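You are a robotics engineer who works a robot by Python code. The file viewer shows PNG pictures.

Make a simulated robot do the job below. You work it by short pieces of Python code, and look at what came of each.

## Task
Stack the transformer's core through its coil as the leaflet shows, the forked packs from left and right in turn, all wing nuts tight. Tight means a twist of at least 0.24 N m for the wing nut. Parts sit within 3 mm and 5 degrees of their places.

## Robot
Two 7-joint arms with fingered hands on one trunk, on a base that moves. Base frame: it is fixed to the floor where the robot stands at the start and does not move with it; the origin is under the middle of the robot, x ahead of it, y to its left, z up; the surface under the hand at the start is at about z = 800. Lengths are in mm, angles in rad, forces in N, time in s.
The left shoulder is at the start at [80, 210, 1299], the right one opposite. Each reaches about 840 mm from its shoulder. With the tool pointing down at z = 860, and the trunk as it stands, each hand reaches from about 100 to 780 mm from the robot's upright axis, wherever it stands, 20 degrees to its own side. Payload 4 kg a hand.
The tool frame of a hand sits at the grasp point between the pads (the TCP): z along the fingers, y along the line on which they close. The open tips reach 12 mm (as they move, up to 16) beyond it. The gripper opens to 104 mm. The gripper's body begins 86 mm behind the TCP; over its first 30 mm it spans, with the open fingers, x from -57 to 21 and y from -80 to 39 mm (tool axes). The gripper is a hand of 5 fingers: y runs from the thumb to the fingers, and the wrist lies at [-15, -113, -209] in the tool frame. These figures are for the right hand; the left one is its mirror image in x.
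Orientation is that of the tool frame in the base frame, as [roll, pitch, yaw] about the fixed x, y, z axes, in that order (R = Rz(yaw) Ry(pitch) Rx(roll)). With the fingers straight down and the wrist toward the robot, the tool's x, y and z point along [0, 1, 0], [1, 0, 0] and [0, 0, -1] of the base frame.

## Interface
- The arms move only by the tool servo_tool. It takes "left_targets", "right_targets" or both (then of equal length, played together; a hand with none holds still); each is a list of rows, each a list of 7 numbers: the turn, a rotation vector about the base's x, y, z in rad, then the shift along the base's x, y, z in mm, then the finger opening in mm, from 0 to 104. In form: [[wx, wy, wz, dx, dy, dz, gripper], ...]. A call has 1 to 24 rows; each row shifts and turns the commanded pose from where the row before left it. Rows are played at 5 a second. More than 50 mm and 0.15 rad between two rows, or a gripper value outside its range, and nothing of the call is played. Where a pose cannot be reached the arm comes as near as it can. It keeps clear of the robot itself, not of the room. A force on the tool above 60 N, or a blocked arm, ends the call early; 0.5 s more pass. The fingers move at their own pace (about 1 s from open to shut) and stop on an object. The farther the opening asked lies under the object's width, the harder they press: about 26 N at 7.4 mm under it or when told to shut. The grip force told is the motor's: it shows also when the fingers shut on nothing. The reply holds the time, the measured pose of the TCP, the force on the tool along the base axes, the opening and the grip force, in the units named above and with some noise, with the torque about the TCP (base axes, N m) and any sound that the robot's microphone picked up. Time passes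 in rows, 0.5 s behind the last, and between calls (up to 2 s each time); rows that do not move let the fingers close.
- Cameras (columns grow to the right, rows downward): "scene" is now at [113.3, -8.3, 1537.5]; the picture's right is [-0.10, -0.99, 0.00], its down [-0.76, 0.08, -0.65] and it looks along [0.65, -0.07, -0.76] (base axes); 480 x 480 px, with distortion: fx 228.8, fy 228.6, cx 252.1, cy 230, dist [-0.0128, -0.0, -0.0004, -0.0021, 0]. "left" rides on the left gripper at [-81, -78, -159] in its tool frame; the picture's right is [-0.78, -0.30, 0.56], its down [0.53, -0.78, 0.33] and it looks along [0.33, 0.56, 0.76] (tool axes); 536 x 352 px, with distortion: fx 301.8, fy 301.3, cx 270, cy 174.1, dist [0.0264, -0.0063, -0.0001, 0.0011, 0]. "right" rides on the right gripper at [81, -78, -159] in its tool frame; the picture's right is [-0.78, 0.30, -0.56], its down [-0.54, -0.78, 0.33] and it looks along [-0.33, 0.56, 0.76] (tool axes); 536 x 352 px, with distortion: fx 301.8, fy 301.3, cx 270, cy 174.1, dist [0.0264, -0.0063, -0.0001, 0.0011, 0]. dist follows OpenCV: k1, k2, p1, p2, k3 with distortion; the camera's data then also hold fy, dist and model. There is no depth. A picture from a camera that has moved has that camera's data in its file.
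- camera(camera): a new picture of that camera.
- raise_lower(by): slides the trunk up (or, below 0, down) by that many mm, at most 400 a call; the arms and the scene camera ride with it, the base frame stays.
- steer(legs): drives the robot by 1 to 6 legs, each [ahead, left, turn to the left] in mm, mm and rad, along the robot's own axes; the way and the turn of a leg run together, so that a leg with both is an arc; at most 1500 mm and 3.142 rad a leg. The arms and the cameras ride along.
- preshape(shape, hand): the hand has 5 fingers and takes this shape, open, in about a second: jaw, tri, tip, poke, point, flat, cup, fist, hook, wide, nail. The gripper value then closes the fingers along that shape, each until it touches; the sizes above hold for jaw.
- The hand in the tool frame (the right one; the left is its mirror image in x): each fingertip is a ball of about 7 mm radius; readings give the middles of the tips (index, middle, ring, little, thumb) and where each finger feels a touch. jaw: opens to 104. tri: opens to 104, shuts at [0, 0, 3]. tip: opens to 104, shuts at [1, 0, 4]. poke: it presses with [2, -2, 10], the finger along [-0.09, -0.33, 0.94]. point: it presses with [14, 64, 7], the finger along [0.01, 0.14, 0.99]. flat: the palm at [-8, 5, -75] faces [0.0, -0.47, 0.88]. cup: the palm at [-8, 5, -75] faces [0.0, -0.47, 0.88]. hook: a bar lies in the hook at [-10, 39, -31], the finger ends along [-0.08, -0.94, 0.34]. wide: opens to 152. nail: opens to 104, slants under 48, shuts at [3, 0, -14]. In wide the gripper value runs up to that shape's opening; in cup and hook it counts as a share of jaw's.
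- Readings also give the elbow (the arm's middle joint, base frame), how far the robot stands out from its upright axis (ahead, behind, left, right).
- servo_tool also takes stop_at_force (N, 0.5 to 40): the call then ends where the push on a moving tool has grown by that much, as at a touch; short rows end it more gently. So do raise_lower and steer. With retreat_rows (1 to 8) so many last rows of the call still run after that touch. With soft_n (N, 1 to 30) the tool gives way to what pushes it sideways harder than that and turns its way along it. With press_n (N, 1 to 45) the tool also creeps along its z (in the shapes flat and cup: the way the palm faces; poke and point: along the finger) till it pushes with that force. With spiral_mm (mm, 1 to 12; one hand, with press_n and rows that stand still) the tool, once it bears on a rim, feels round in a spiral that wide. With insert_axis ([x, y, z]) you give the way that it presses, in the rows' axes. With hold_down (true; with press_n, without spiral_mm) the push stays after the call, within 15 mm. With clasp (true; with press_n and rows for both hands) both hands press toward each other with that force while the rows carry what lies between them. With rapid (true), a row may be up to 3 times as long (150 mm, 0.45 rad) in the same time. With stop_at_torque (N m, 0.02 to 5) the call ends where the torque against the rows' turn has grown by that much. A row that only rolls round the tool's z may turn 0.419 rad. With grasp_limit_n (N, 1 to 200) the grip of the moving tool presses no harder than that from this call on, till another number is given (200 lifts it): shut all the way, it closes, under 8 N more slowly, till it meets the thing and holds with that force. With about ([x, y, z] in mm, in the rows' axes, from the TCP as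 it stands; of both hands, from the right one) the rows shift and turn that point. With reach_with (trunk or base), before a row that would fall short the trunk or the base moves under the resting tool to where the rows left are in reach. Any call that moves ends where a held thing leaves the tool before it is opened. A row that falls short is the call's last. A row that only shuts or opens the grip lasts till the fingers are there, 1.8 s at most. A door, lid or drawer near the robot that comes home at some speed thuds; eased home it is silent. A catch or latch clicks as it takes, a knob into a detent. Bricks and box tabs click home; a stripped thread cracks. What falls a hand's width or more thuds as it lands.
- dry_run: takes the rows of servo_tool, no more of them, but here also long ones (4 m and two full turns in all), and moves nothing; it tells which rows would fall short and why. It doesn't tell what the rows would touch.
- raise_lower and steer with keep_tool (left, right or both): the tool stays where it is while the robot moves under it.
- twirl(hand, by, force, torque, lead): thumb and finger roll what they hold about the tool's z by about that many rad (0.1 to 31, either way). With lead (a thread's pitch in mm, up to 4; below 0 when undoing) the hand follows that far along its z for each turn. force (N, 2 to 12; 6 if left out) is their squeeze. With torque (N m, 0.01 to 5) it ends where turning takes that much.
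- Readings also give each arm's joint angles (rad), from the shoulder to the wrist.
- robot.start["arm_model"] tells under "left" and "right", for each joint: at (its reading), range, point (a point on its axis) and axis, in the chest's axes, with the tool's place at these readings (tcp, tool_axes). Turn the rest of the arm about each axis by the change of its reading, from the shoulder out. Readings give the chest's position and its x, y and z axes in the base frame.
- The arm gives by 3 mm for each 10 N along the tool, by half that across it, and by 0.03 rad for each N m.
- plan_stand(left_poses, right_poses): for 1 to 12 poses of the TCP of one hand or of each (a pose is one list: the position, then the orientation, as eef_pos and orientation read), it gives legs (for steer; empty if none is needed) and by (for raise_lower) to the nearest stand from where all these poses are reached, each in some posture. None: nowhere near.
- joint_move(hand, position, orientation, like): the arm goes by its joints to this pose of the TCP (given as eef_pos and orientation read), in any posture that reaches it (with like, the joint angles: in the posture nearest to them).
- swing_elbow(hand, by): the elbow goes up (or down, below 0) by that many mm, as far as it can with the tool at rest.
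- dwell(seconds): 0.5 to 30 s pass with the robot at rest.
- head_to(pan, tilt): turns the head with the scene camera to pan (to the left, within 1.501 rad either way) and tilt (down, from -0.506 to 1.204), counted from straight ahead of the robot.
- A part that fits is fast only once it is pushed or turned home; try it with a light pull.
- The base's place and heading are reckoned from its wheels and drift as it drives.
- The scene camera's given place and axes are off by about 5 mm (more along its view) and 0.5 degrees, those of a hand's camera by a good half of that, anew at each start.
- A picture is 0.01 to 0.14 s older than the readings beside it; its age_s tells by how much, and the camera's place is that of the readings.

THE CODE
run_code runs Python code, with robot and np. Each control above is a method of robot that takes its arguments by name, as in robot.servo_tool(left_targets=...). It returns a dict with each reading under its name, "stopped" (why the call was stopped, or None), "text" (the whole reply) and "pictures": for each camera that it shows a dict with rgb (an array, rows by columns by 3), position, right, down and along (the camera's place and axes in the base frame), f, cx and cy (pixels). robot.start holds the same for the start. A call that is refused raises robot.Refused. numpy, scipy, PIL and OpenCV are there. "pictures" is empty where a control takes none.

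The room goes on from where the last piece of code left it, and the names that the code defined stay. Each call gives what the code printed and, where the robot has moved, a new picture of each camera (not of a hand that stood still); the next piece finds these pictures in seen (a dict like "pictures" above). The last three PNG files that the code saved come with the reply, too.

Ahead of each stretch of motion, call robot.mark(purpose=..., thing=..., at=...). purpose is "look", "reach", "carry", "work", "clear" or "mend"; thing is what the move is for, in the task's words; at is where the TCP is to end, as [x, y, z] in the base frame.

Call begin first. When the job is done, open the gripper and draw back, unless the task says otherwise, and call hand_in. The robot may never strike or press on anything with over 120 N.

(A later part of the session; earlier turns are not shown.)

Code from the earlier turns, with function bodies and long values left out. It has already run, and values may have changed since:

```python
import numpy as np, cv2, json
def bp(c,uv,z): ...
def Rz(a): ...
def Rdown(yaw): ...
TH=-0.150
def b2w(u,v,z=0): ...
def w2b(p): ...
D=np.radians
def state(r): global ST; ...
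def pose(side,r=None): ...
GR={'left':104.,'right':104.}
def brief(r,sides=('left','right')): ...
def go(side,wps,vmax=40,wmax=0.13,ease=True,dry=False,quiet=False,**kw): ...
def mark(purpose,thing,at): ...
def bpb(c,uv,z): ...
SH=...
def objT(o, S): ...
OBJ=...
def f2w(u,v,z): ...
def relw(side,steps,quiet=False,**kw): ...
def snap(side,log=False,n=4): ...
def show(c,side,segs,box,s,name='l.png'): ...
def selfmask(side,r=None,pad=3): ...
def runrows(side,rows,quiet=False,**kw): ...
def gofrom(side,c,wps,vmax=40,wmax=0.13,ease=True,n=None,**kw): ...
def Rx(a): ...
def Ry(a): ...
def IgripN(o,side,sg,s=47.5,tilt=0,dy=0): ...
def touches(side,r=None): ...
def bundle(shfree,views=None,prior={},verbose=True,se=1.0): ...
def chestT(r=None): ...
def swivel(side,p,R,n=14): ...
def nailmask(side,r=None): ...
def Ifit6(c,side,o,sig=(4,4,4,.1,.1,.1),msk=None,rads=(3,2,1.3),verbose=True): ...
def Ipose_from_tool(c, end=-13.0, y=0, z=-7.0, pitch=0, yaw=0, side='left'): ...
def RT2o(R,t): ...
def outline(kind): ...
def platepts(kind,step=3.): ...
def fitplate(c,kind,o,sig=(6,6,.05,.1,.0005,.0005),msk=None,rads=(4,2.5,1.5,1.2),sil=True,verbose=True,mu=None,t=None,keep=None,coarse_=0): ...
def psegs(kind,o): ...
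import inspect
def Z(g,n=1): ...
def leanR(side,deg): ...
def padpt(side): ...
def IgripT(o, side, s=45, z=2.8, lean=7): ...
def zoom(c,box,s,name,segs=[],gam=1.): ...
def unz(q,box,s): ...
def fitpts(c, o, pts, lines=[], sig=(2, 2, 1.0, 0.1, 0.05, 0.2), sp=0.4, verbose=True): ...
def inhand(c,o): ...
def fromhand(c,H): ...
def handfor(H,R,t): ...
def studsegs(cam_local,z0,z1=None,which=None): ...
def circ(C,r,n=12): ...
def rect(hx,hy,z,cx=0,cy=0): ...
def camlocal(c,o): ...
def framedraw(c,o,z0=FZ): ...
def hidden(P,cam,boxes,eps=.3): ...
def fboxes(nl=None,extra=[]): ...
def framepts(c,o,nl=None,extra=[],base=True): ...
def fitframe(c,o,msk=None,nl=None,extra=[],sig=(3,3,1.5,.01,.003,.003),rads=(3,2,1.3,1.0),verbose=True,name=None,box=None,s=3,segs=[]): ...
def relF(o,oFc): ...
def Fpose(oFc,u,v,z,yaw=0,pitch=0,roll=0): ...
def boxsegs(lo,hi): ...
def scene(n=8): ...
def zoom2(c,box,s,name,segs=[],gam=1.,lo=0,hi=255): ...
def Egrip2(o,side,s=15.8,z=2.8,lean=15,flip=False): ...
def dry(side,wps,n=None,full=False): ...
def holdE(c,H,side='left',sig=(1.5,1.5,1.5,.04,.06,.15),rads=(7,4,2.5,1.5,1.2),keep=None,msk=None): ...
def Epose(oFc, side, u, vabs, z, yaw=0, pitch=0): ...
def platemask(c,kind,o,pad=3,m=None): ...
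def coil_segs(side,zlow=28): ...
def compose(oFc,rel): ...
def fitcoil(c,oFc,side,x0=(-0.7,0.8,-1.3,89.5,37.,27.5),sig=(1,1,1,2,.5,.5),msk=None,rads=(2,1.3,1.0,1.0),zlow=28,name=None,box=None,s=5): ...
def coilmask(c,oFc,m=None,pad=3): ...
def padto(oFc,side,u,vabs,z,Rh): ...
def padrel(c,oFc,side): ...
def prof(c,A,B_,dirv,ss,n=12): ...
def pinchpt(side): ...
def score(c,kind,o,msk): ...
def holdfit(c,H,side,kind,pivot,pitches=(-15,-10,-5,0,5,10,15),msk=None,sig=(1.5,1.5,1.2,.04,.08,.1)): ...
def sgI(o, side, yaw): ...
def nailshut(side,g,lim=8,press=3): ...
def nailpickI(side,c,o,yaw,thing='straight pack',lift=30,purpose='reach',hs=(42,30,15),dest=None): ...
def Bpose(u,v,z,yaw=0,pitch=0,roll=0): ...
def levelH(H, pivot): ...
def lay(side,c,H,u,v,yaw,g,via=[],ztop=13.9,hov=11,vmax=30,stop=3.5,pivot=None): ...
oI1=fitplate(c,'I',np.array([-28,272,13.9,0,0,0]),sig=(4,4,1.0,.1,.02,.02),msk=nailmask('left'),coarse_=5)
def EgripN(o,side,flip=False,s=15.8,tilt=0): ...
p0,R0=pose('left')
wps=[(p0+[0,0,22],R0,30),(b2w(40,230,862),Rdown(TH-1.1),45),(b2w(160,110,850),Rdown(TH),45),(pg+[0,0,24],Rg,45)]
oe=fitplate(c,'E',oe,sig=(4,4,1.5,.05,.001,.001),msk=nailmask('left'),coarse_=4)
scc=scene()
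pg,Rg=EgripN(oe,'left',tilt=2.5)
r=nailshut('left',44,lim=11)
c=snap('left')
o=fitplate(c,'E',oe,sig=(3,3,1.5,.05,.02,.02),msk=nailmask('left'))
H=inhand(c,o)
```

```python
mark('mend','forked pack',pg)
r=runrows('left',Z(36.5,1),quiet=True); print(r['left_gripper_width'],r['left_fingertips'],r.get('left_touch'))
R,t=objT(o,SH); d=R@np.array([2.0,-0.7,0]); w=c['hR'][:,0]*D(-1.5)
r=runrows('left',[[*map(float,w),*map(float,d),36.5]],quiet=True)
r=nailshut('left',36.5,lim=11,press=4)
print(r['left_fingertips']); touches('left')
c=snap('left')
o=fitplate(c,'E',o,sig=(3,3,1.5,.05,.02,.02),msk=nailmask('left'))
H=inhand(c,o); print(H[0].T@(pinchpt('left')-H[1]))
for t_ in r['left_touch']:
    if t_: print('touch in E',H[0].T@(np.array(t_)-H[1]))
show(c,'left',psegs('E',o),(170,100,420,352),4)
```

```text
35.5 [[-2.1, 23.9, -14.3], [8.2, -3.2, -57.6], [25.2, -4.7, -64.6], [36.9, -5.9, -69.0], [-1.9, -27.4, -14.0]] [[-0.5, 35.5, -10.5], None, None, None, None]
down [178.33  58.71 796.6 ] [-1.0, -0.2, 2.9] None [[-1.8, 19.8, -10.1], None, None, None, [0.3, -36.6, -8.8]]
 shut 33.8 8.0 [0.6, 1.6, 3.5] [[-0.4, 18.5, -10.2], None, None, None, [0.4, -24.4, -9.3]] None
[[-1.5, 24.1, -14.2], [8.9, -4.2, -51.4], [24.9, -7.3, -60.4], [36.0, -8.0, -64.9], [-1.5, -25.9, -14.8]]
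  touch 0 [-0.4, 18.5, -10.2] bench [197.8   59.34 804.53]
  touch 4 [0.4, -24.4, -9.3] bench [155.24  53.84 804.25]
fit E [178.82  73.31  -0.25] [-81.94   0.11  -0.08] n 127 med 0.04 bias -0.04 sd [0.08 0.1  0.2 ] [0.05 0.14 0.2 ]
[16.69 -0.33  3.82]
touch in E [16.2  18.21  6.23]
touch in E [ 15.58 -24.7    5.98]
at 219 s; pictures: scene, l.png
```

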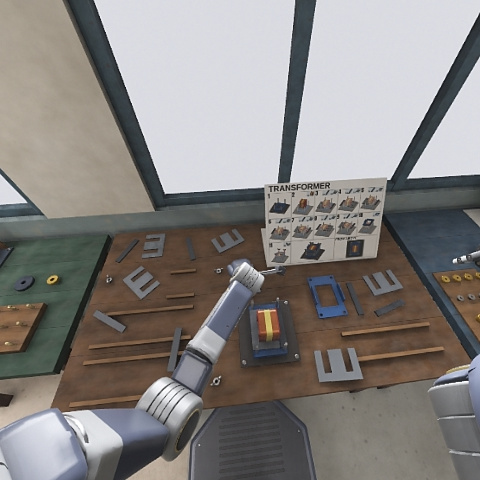

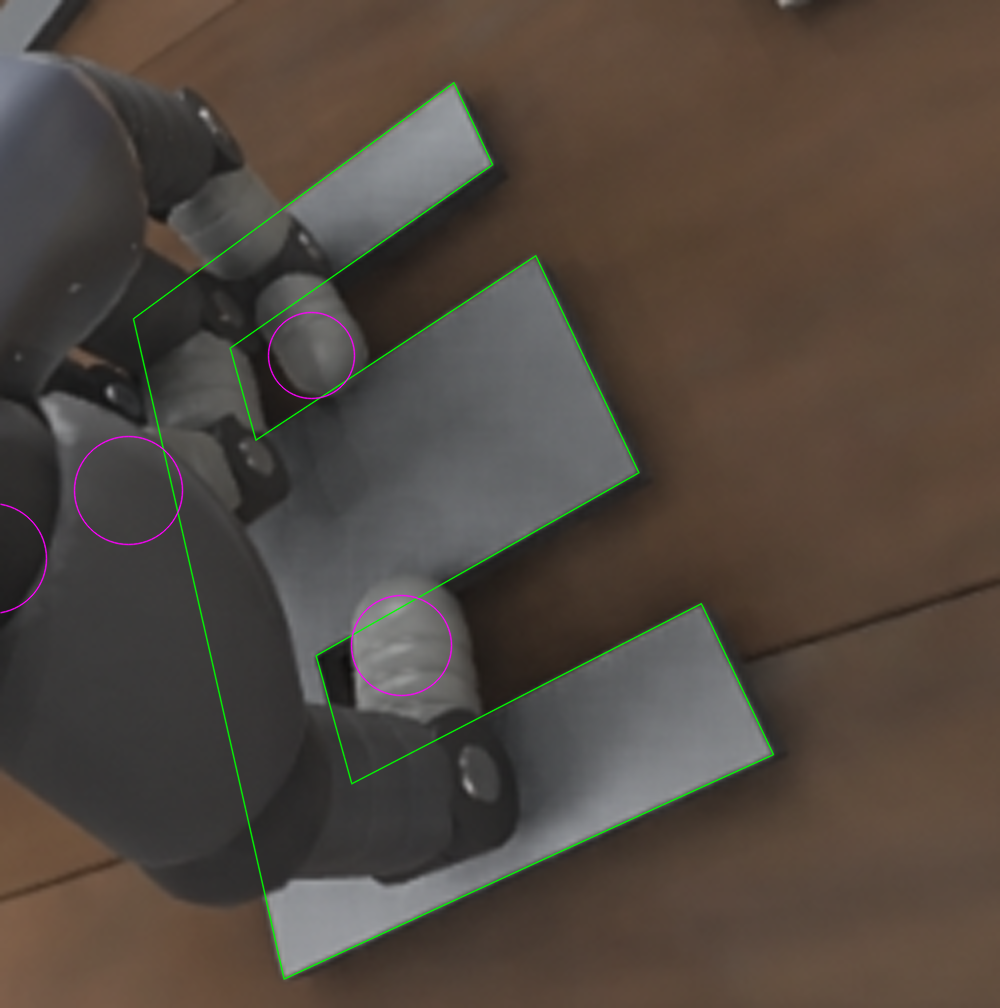

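```python
mark('carry','forked pack',b2w(185,275,808))
r=runrows('left',Z(0,2),press_n=3,quiet=True); print(r['left_gripper_width'],r['left_gripper_force'],r.get('left_touch'))
r=relw('left',[(0,0,3),(0,0,5)])
c=snap('left')
o,H=holdfit(c,H,'left','E',pinchpt('left'),pitches=(-6,0,6))
for t_ in r.get('left_touch') or []:
    if t_: print('touch in E',H[0].T@(np.array(t_)-H[1]))
show(c,'left',psegs('E',o),(170,100,420,352),4)
```

```text
33.6 11.0 [[1.1, 19.1, -9.8], None, None, None, [1.5, -20.0, -8.8]]
left p [ 892.1 -113.2  800.4] bench [179.26  59.25 800.4 ] yaw 8.49 zaxis [-0.01 -0.01 -1.  ] F [-0.4, 0.9, -2.3] M [0.0, 0.02, 0.0] w 32.0 gf 10.7
t 221.0 stopped: None ['left_touch: [[2.9, 19.1, -8.9], -, -, -, [1.8, -19.6, -7.2]]', "left joints allow a turn about the tool's z of: [2.094, -1.047]", 'stops so far: 1']
held: score 122.5 o [177.68  73.74   3.02] [-80.86   0.27   3.41] pivot in part [16.54 -0.12  5.8 ]
touch in E [13.01 19.05  6.63]
touch in E [ 13.7  -19.69   5.68]
at 221 s; pictures: scene, left, l.png
```

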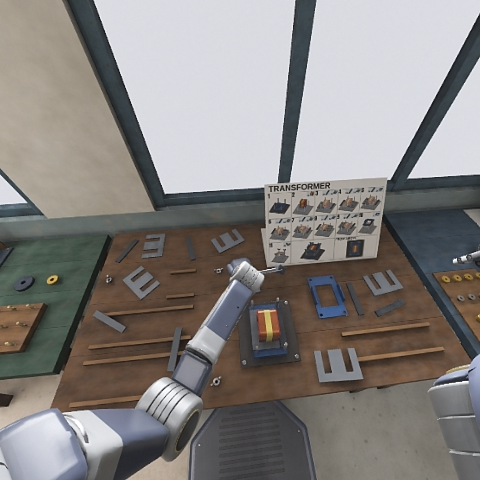

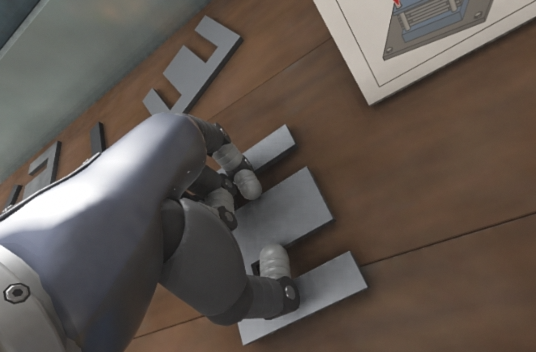

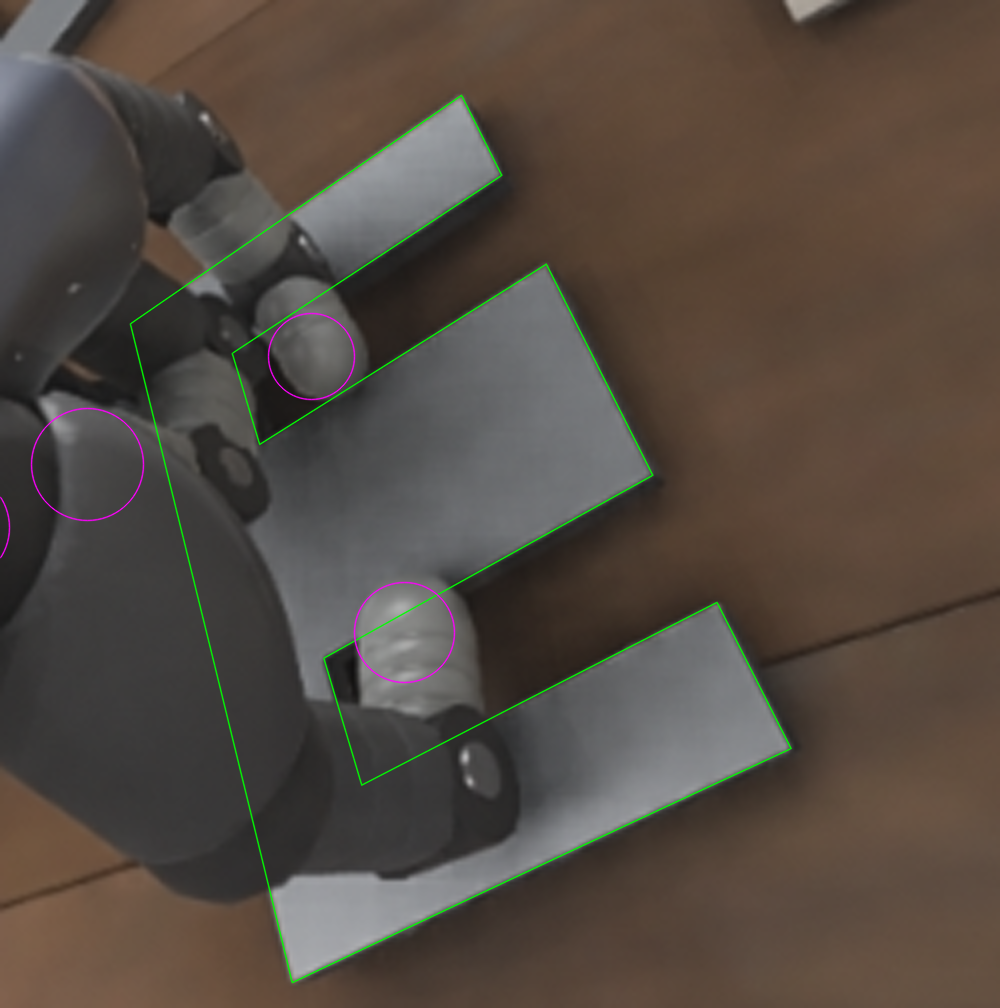

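```python
r=relw('left',[(-2,3,3),(-3,5,3)])
c=snap('left')
o,H=holdfit(c,H,'left','E',pinchpt('left'),pitches=(-8,-4,0,4,8))
print(r['left_fingertips'])
for t_ in r.get('left_touch') or []:
    if t_: print('touch in E',H[0].T@(np.array(t_)-H[1]))
show(c,'left',psegs('E',o),(170,100,420,352),4)
```

```text
left p [ 887.5 -106.   808.2] bench [173.63  65.69 808.2 ] yaw 8.31 zaxis [-0.01 -0.01 -1.  ] F [0.9, -0.6, -2.6] M [0.0, 0.0, 0.0] w 31.9 gf 11.2
t 221.7 stopped: None ['left_touch: [[2.8, 19.2, -8.8], -, -, -, [1.9, -19.1, -7.0]]', "left joints allow a turn about the tool's z of: [2.269, -1.222]", 'stops so far: 1']
held: score 121.6 o [171.09  83.29  10.19] [-80.84   0.47   3.52] pivot in part [16.52 -0.09  5.9 ]
[[-1.5, 24.1, -14.2], [8.7, -2.2, -58.2], [25.5, -3.6, -65.1], [37.2, -6.6, -70.8], [-2.5, -24.3, -14.4]]
touch in E [13.11 19.18  6.58]
touch in E [ 13.6  -19.16   5.6 ]
at 222 s; pictures: scene, left, l.png
```

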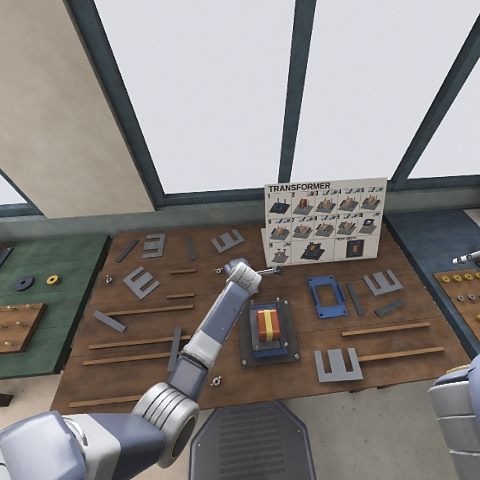

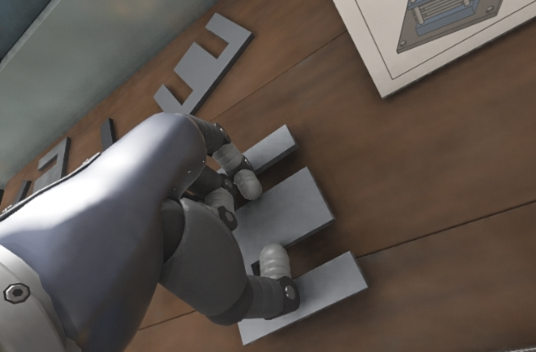

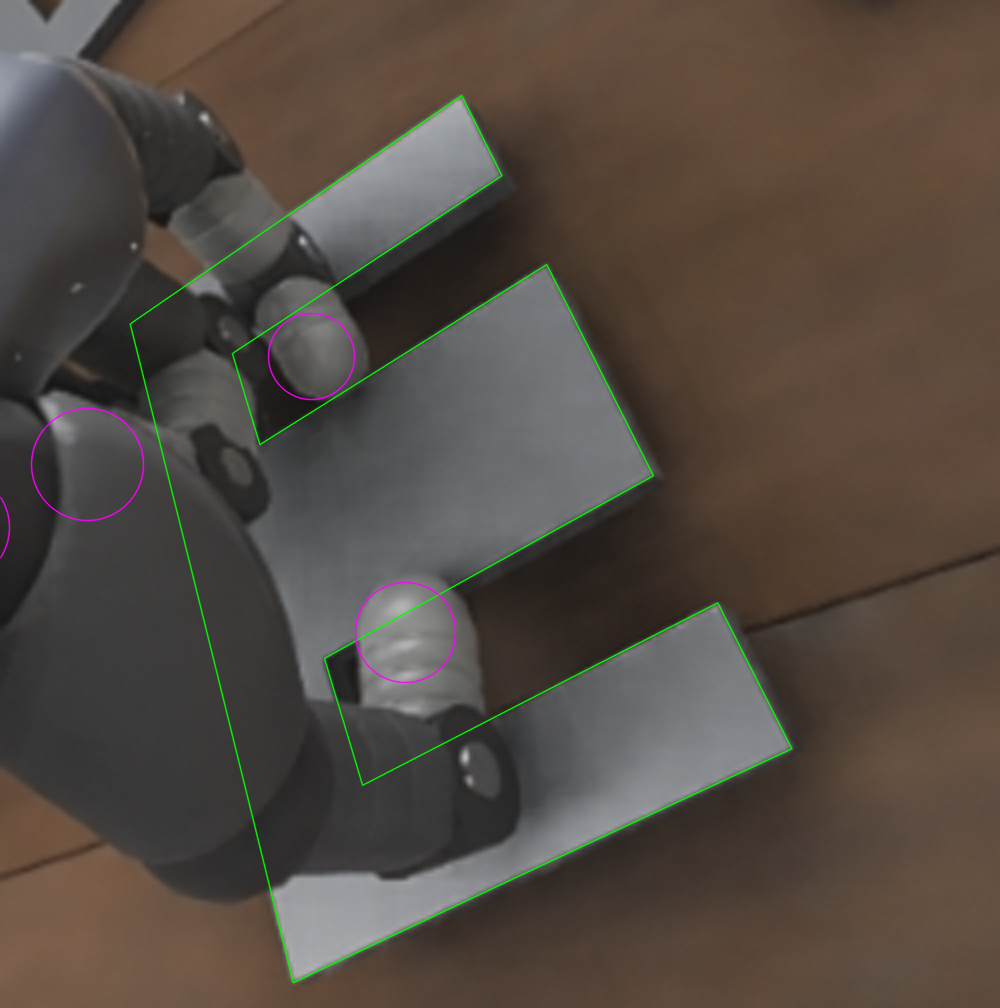

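```python
p0,R0=pose('left')
r=lay('left',c,H,185,292,-90,38,via=[(c['hp']+Rz(TH)@np.array([2,12,22]),c['hR'],0)],hov=9,vmax=22,stop=5)
c=snap('left')
oE1=fitplate(c,'E',np.array([185,292,13.9,-np.pi/2,0,0]),sig=(4,4,1.5,.1,.03,.03),msk=nailmask('left'),coarse_=5)
show(c,'left',psegs('E',oE1),(170,100,420,352),4)
```

```text
hover [184.98 275.31 821.86] [0.6, 0.2, -3.3] 32.1
left p [930.9  99.7 812.8] bench [185.81 275.56 812.8 ] yaw -1.02 zaxis [ 0. -0. -1.] F [-1.2, 0.5, -2.5] M [-0.01, -0.01, -0.01] w 32.1 gf 10.5
t 225.6 stopped: None ['left_touch: [[3.5, 19.5, -8.0], -, -, -, [2.9, -19.0, -6.4]]', "left joints allow a turn about the tool's z of: [2.094, -2.443]", 'stops so far: 1']
fit E [187.47 291.56  11.39] [-92.12   0.41  -0.78] n 133 med 0.08 bias -0.01 sd [0.12 0.1  0.25] [0.06 0.18 0.21]
at 227 s; pictures: scene, left, l.png
```

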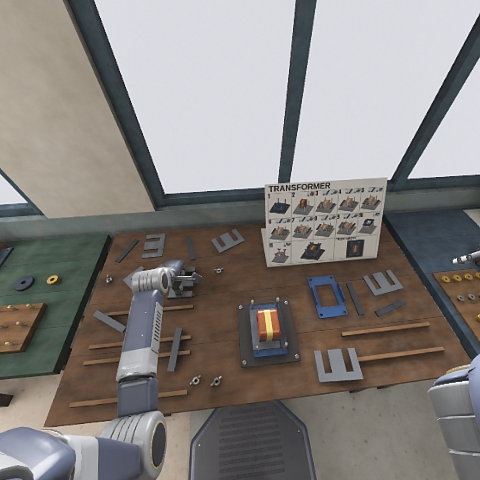

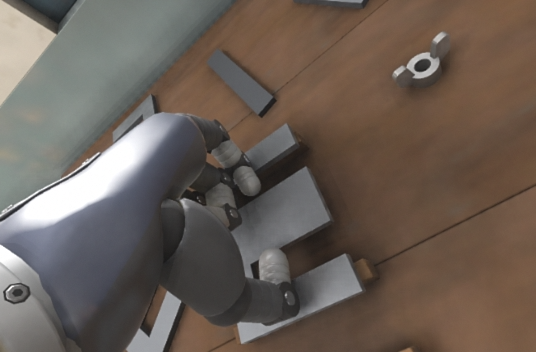

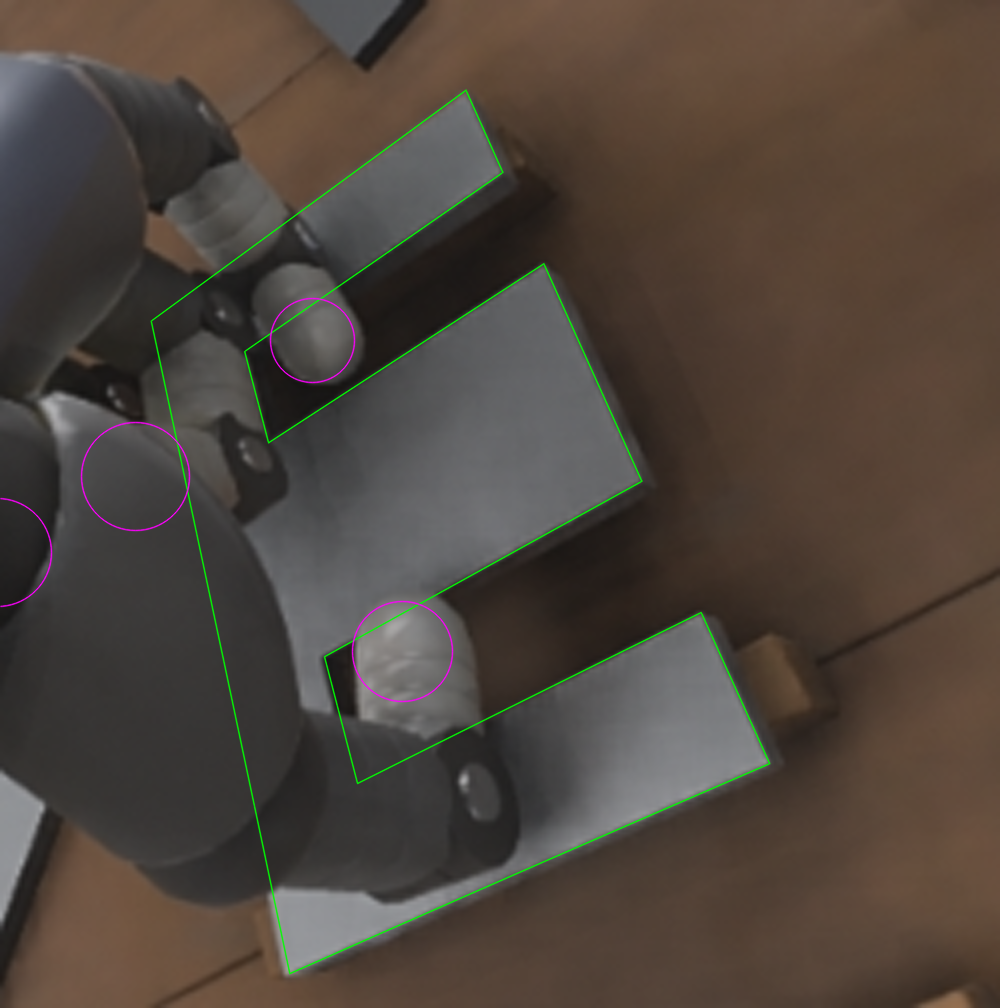

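```python
OBJ['E1']=('E',oE1); del OBJ['E2'], OBJ['I2']
def IgripT(o,side,s=45,z=3.2,lean=7):
    R,t=objT(o,SH)
    if (Rz(-TH)@R)[0,0]<0: R=R@Rz(np.pi)
    Rg=R@Rdown(-np.pi/2 if side=='left' else np.pi/2)@leanR(side,lean)
    return R@np.array([-s,0,z])+t-Rg@padpt(side),Rg
o=oI1.copy(); o[4:]=0
pg,Rg=IgripT(o,'left')
mark('clear','forked pack',pg+[0,0,32])
p0,R0=pose('left')
r=go('left',[(p0+[0,0,20],R0,38),(b2w(90,280,860),Rdown(TH-0.5),38),(pg+[0,0,32],Rg,38)],vmax=35,wmax=.14)
r=state(robot.preshape(shape='tri',hand='left')); GR['left']=104
# right hand: can it reach its jobs?
o7=OBJ['I7'][1]
sg=sgI(o7,'right',15); pg7,Rg7=IgripN(o7,'right',sg,s=0); print(w2b(pg7),np.degrees(np.arctan2(Rg7[1,1],Rg7[0,1])-TH))
R90=Rdown(TH+np.pi/2)
dry('right',[(pg7+[0,0,60],Rg7,29),(pg7,Rg7,29),(pg7+[0,0,40],Rg7,0),(b2w(-78,-330,840),R90,0),(b2w(-78,-330,808),R90,0),(b2w(-124,-330,850),R90@leanR('right',7),30),(b2w(-124,-330,819),R90@leanR('right',7),30),(b2w(-100,-250,925),R90@leanR('right',9),0),(b2w(-46,55,925),R90@leanR('right',9),0),(b2w(-46,46,845),R90@leanR('right',11),0)])
```

```text
left p [677.5 140.6 850. ] bench [-70.86 278.13 850.  ] yaw -94.54 zaxis [ 0.11 -0.03 -0.99] F [-1.1, 0.8, 0.2] M [0.0, -0.02, -0.02] w 37.3 gf 0.0
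t 230.7 stopped: None ["left joints allow a turn about the tool's z of: [0.524, -1.396]", 'stops so far: 1']
[  33.85 -405.4   792.5 ] 15.816611019015427
every row is in reach
at 232 s; pictures: scene, left
```

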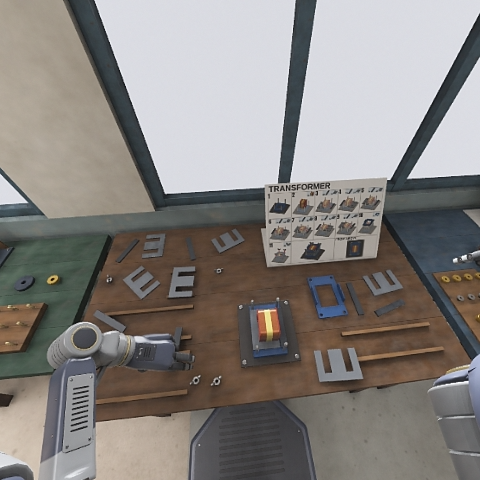

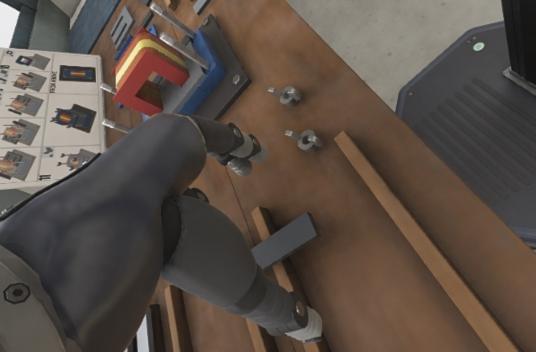

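```python
mark('reach','straight pack',pg7)
p0,R0=pose('right')
r=go('right',[(pg7+[0,0,110],Rg7,29),(pg7+[0,0,24],Rg7,29)],vmax=45)
print(r['right_fingertips'])
c=snap('right')
o7=fitplate(c,'I',o7,sig=(5,5,1.0,.05,.001,.001),msk=nailmask('right'),coarse_=6)
show(c,'right',psegs('I',o7),(120,100,380,352),4)
```

```text
right p [ 677.6 -552.2  814.5] bench [  32.77 -406.87  814.5 ] yaw 15.83 zaxis [ 0.  0. -1.] F [0.3, -0.4, 1.2] M [0.01, 0.01, 0.03] w 29.6 gf 0.0
t 234.6 stopped: None ["right joints allow a turn about the tool's z of: [4.014, -2.094]", 'stops so far: 1']
[[1.5, 22.6, -13.6], [-9.2, -3.7, -46.6], [-25.8, -6.6, -55.2], [-36.5, -7.9, -62.2], [1.9, -21.7, -14.5]]
fit I [  33.3  -406.43   -0.07] [-74.26   0.    -0.01] n 81 med 0.12 bias 0.01 sd [0.46 0.09 0.92] [0.13 0.06 0.06]
at 235 s; pictures: scene, right, left, l.png
```

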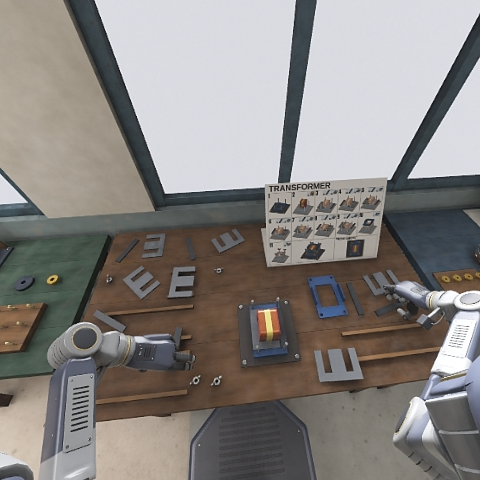

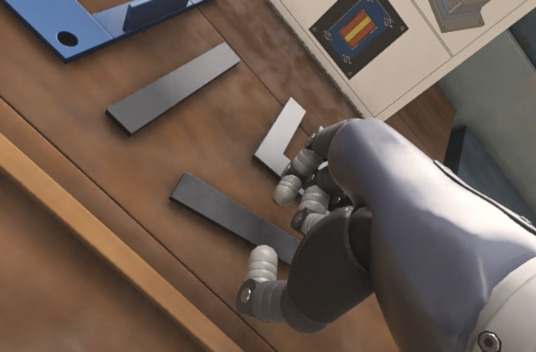

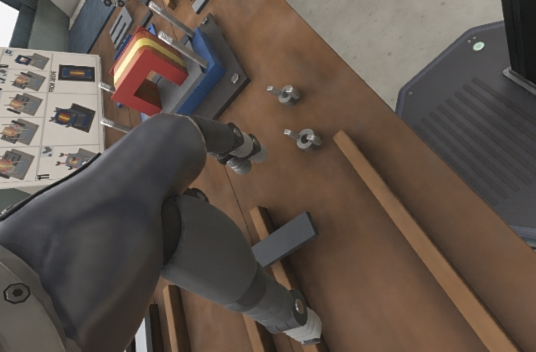

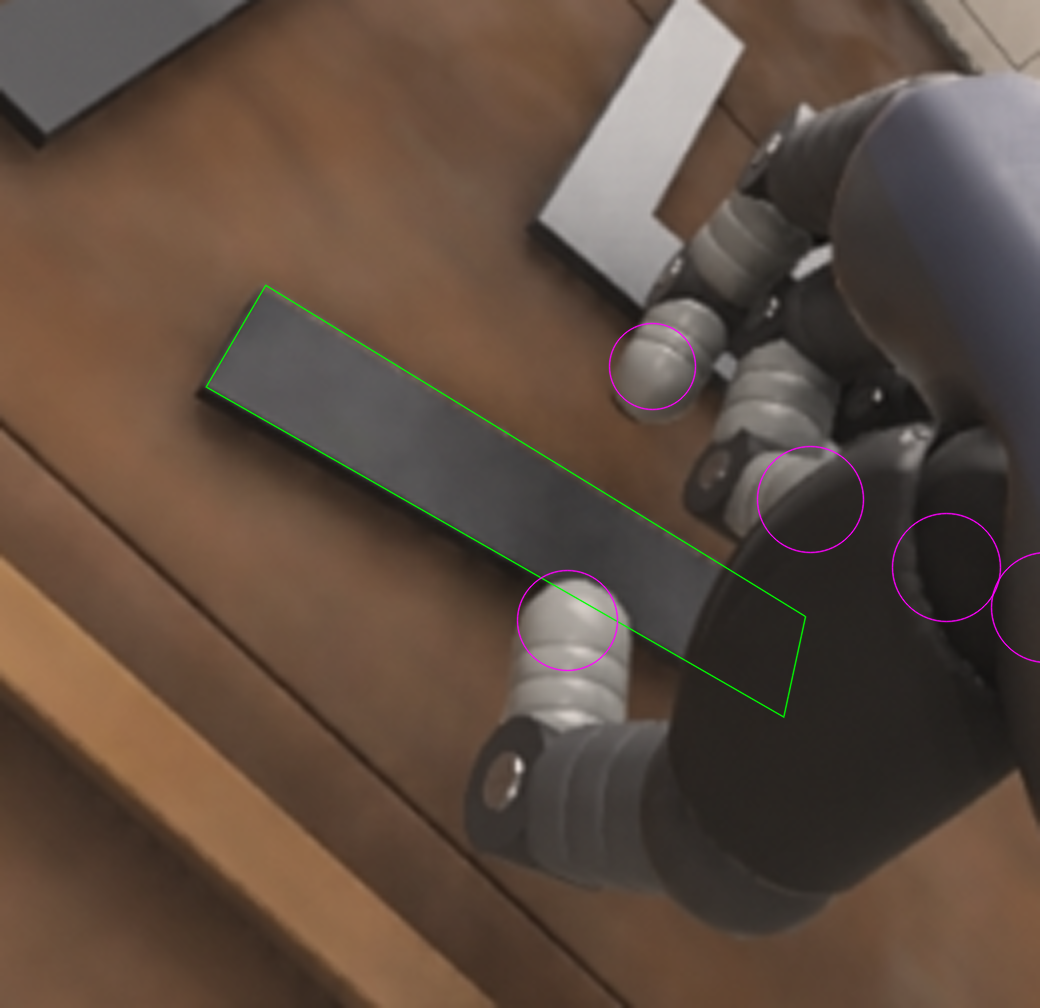

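```python
def pinchpt(side): return np.array([-0.8,0,-7.5]) if side=='left' else np.array([-2.0,-1.0,-7.5])
def padpt(side): return np.array([-1.5,0,3.5]) if side=='left' else np.array([-1.3,-1.0,3.5])
c,o,H,r=nailpickI('right',c,o7,15,hs=(14,),dest=b2w(-84,-330,808))
show(c,'right',psegs('I',o),(120,100,380,352),4)
```

```text
fit I [  32.67 -405.78   -0.08] [-74.2    0.    -0.01] n 72 med 0.11 bias -0.06 sd [0.35 0.09 0.66] [0.16 0.06 0.06]
down [  34.28 -404.82  794.6 ] [-1.4, 0.1, 0.2] None None
 shut 13.1 8.9 [-1.0, 0.3, 2.1] [[-0.2, 8.5, -8.8], None, None, None, [0.3, -10.4, -8.6]] None
right p [ 679.6 -549.1  820.3] bench [  34.28 -403.51  820.3 ] yaw 15.43 zaxis [ 0.01 -0.01 -1.  ] F [-0.1, 0.3, -1.4] M [0.03, -0.02, -0.01] w 12.1 gf 7.8
t 240.7 stopped: None ['right_touch: [[-1.3, 7.9, -7.6], -, -, -, [-0.5, -11.1, -6.5]]', "right joints allow a turn about the tool's z of: [4.014, -2.094]", 'stops so far: 1']
held: score 13.7 o [  30.44 -408.1    24.67] [-77.32 -16.77 -19.45] pivot in part [0.08 1.95 2.5 ]
at 241 s; pictures: scene, right, l.png
```

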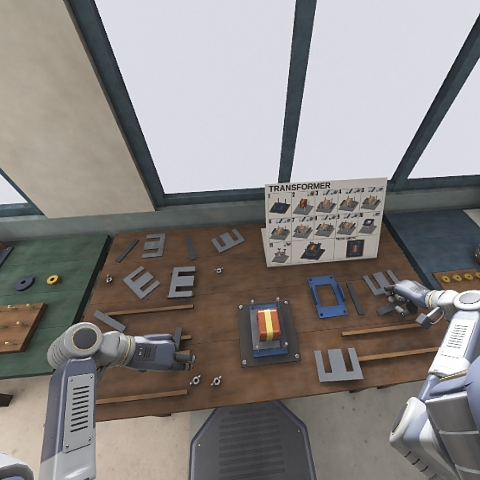

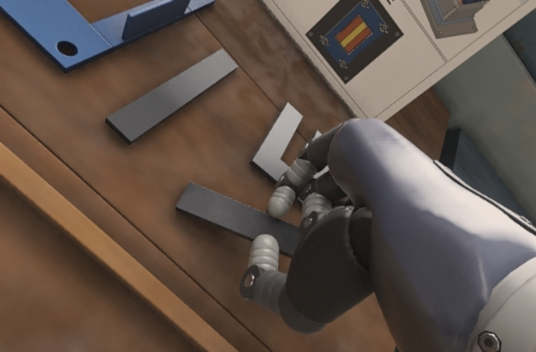

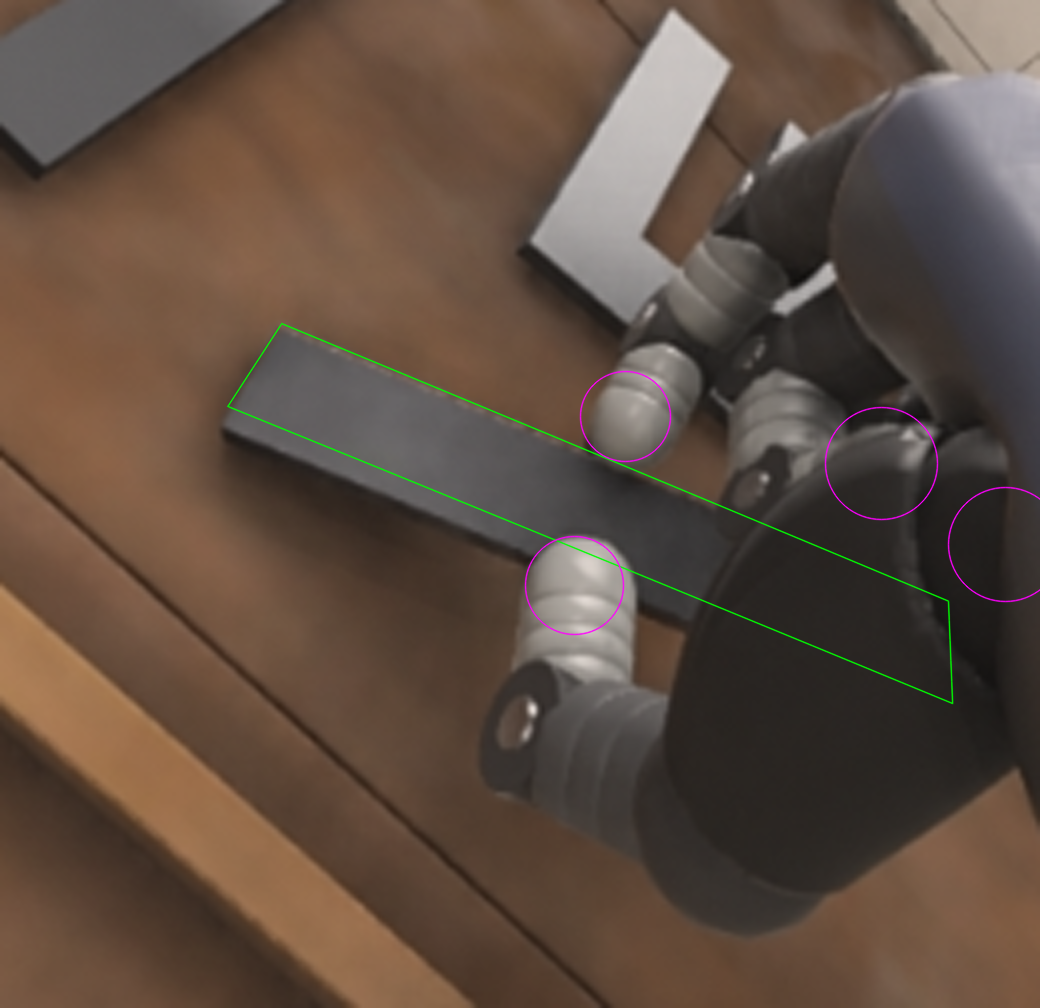

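```python
B3=(120,100,380,352)
o=fitpts(c,o*[1,1,1,1,0,1],[((-57,9.5,6),unz((281,332),B3,4)),((-57,-9.5,6),unz((222,423),B3,4))],[((-57,9.5,6),(0,9.5,6),unz((712,510),B3,4)),((-57,-9.5,6),(0,-9.5,6),unz((690,607),B3,4))],sig=(3,3,2,.1,.05,.2))
H=inhand(c,o); print(H[0].T@(pinchpt('right')-H[1]))
r=lay('right',c,H,-84,-335,180,30,via=[(c['hp']+Rz(TH)@np.array([-8,4,24]),c['hR'],0)],ztop=12.5,hov=14,vmax=28)
c=snap('right')
o7=fitplate(c,'I',np.array([-84,-335,12.5,0,0,0]),sig=(4,4,1.0,.1,.02,.02),msk=nailmask('right'),coarse_=6)
show(c,'right',psegs('I',o7),B3,4)
```

```text
fit [  30.51 -408.7    22.63] [-77.36  -9.86 -22.26] res [-0.1  0.1  0.1 -0.1  0.7 -0.7]
[0.35 1.93 4.35]
hover [ -81.15 -339.88  822.95] [0.2, -1.3, -0.3] 9.5
right p [ 576.2 -467.3  826.3] bench [ -80.18 -338.08  826.3 ] yaw -89.08 zaxis [-0.   -0.01 -1.  ] F [0.2, -0.4, 0.2] M [0.0, -0.03, -0.02] w 0.1 gf 8.1
t 246.3 stopped: stopped in row 1 (right hand): the held thing left the tool; the commanded pose is now the measured one ["right joints allow a turn about the tool's z of: [1.047, -2.618]", 'stops so far: 1', 'stopped in row 1 (right hand): the held thing left the tool; the commanded pose is now the measured one']
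fit I [ -82.87 -340.75   12.61] [3.9  0.1  1.27] n 77 med 0.16 bias 0.04 sd [0.24 0.45 0.92] [0.43 0.75 0.89]
at 247 s; pictures: scene, right, left, l.png
```

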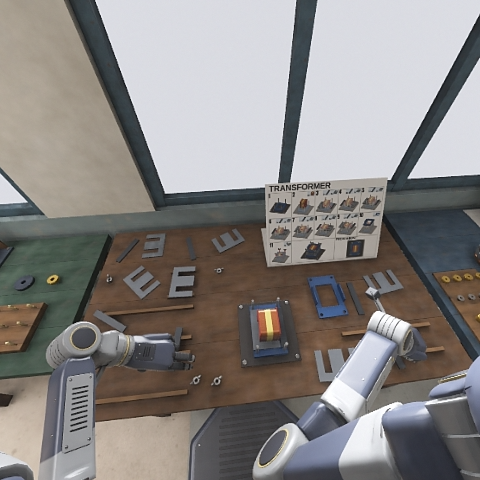

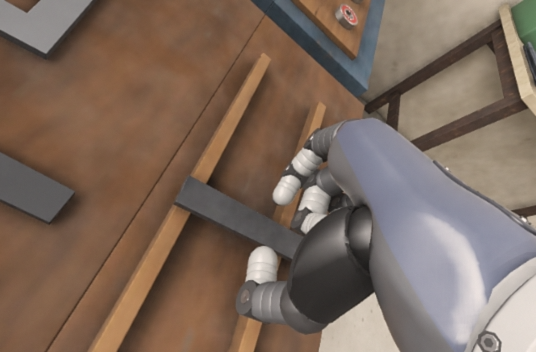

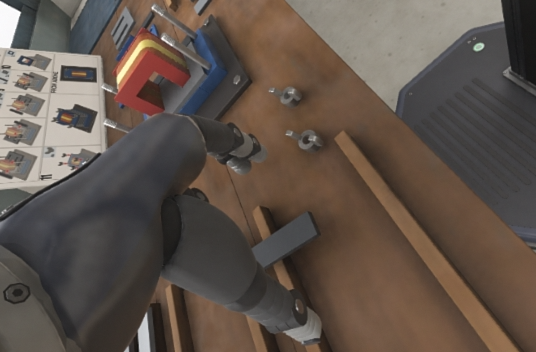

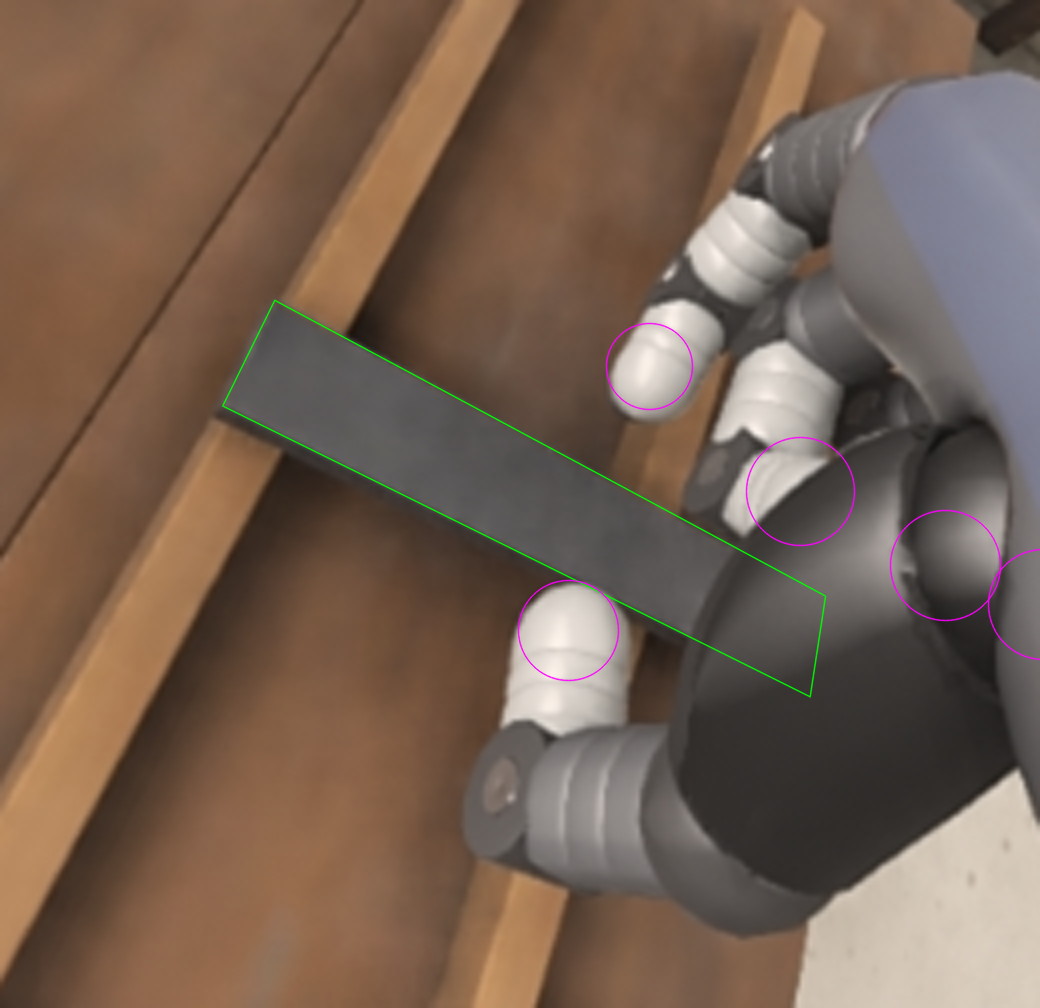

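```python
o7[4:]=0
pg,Rg=IgripT(o7,'right')
mark('reach','straight pack',pg)
p0,R0=pose('right')
wps=[(p0+Rz(TH)@np.array([-5,0,18]),Rdown(TH-1.2),30),(b2w(-105,-342,853),Rdown(TH),30),(pg+[0,0,33],Rg,30)]
dry('right',wps)
r=go('right',wps,vmax=35,wmax=.148,ease=False)
r=state(robot.preshape(shape='tri',hand='right')); GR['right']=104
c=snap('right')
o7=fitplate(c,'I',o7,sig=(4,4,.7,.1,.002,.002),msk=selfmask('right'),coarse_=5)
show(c,'right',psegs('I',o7),B3,4)
```

```text
every row is in reach
right p [ 527.3 -464.   852.5] bench [-129.02 -342.12  852.5 ] yaw 94.01 zaxis [ 0.12 -0.01 -0.99] F [0.3, -0.6, -0.1] M [0.02, 0.01, -0.01] w 30.0 gf 0.1
t 254.0 stopped: None ["right joints allow a turn about the tool's z of: [2.094, -1.571]", 'stops so far: 1']
fit I [ -78.48 -341.89   12.69] [ 4.08  0.   -0.  ] n 53 med 0.11 bias 0.14 sd [0.38 0.38 0.68] [0.33 0.11 0.11]
at 255 s; pictures: scene, right, l.png
```

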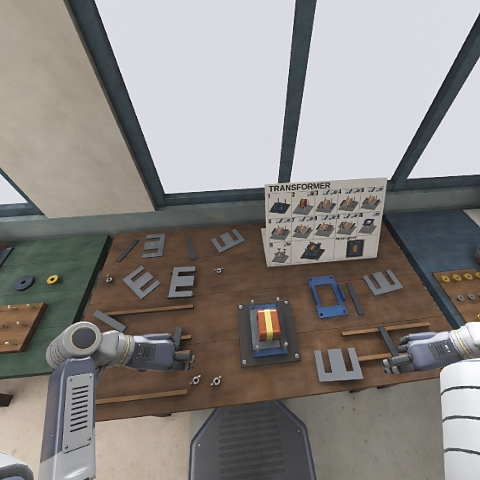

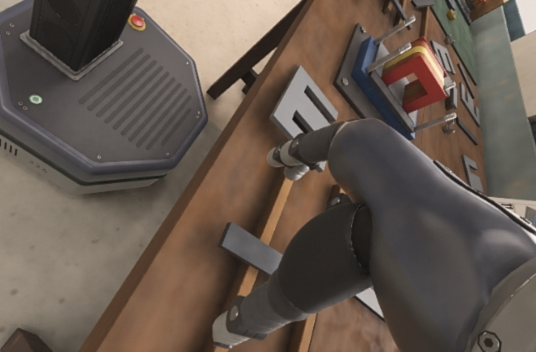

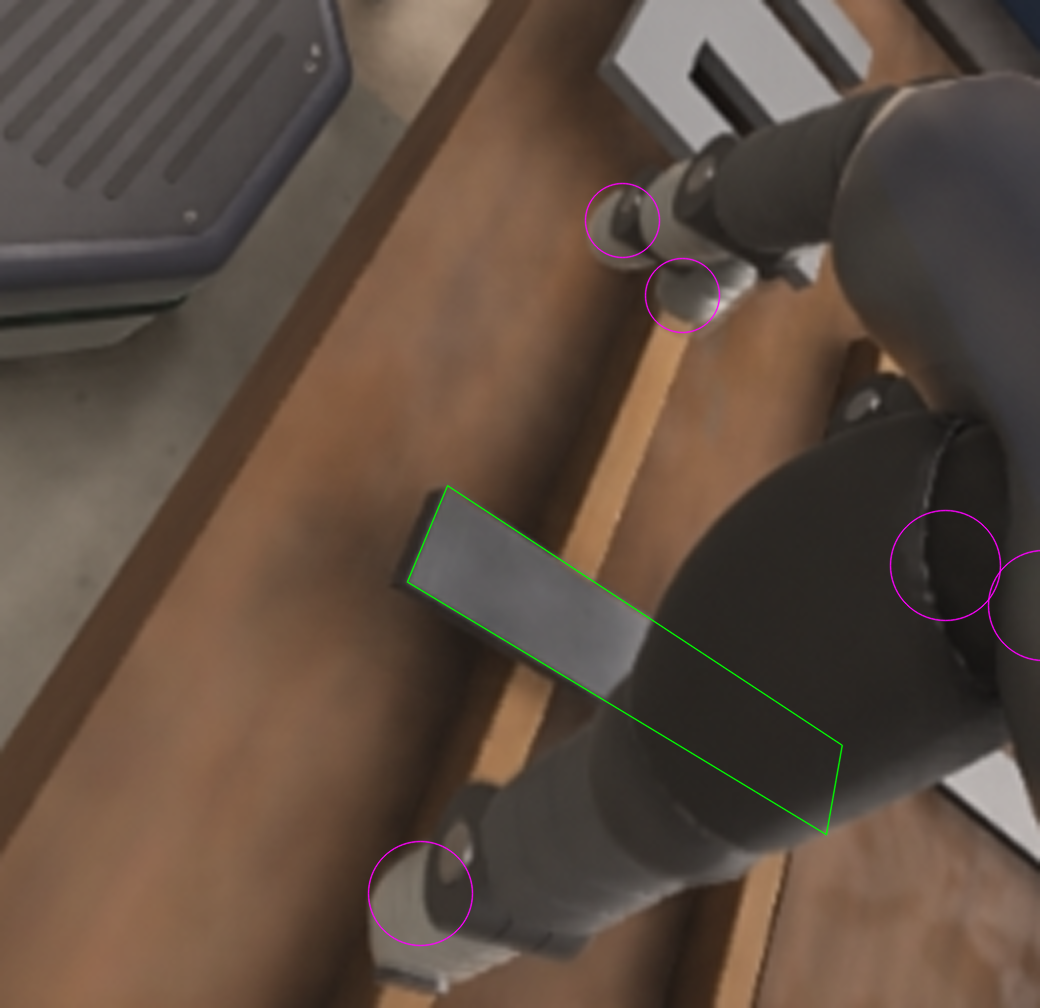

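```python
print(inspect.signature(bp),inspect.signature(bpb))
R,t=objT(o7,SH)
for q in [(563,553),(600,470),(515,663),(485,745)]:
    X=bp(c,unz(q,B3,4),812.5); print(R.T@(X-t))
```

```text
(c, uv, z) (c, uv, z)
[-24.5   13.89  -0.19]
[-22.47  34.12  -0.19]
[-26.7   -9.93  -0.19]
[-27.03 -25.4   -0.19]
at 255 s; pictures: none, as the robot has not moved
```

```python
def gripI(side,c,o,dest,lim=19,purpose='reach'):
    pg,Rg=IgripT(o,side); 
    r=gofrom(side,c,[(pg+[0,0,15],Rg,32),(pg-[0,0,0.8],Rg,32)],vmax=8,stop_at_force=3,quiet=True)
    print('at end',r['stopped'],r.get(side+'_touch'))
    c=snap(side); o=fitplate(c,'I',o,sig=(3,3,.7,.05,.002,.002),msk=selfmask(side),coarse_=3)
    pg,Rg=IgripT(o,side); d=pg-c['hp']; print('left to go',c['hR'].T@d)
    if np.linalg.norm(d)>0.9: r=runrows(side,[[0,0,0,*map(float,d),32.]],quiet=True)
    r=runrows(side,Z(0,1),grasp_limit_n=lim,quiet=True); print(r[side+'_gripper_width'],r[side+'_gripper_force'],r.get(side+'_touch'),r[side+'_fingertips'])
    T=r.get(side+'_touch') or [None]*5
    c=snap(side); H=(Rg.T@objT(o,SH)[0],Rg.T@(objT(o,SH)[1]-pg))
    if sum(T[i] is not None for i in (0,1,4))<3: print('NOT THREE TOUCHES'); return c,o,H,r
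    mark('carry','straight pack',dest)
    r=relw(side,[(0,0,4),(0,0,8),(0,0,8)])
    c=snap(side); Q=Ry(D(-4.5 if side=='left' else 4.5)); pv=padpt(side); H=(Q@H[0],Q@(H[1]-pv)+pv)
    return c,fromhand(c,H),H,r
c,o,H,r=gripI('right',c,o7,f2w(-46,40,842))
BR=(226,180,366,320)
zoom(c,BR,8,'r.png',psegs('I',o),0.7)
```

```text
at end None None
fit I [ -78.22 -343.51   13.54] [ 4.42  0.   -0.06] n 56 med 0.12 bias 0.2 sd [0.33 0.27 0.42] [0.12 0.11 0.1 ]
left to go [-0.14 -0.62 -0.49]
15.4 18.4 [[7.9, 9.5, 4.2], [-9.6, 10.1, 3.8], None, None, [0.5, -9.3, 4.1]] [[8.4, 13.6, 3.3], [-7.9, 14.1, 4.8], [-25.1, -7.2, -58.2], [-35.6, -7.5, -64.4], [-0.2, -14.4, 3.3]]
right p [ 531.  -465.5  838.1] bench [-125.14 -343.05  838.1 ] yaw 93.95 zaxis [ 0.12 -0.01 -0.99] F [-1.0, 0.3, -0.2] M [0.02, 0.02, 0.0] w 13.1 gf 18.5
t 259.5 stopped: None ['right_touch: [[8.1, 10.1, 2.7], [-8.9, 9.5, 3.6], -, -, [0.2, -9.3, 3.1]]', "right joints allow a turn about the tool's z of: [2.094, -1.571]", 'stops so far: 1']
at 260 s; pictures: scene, right, r.png
```

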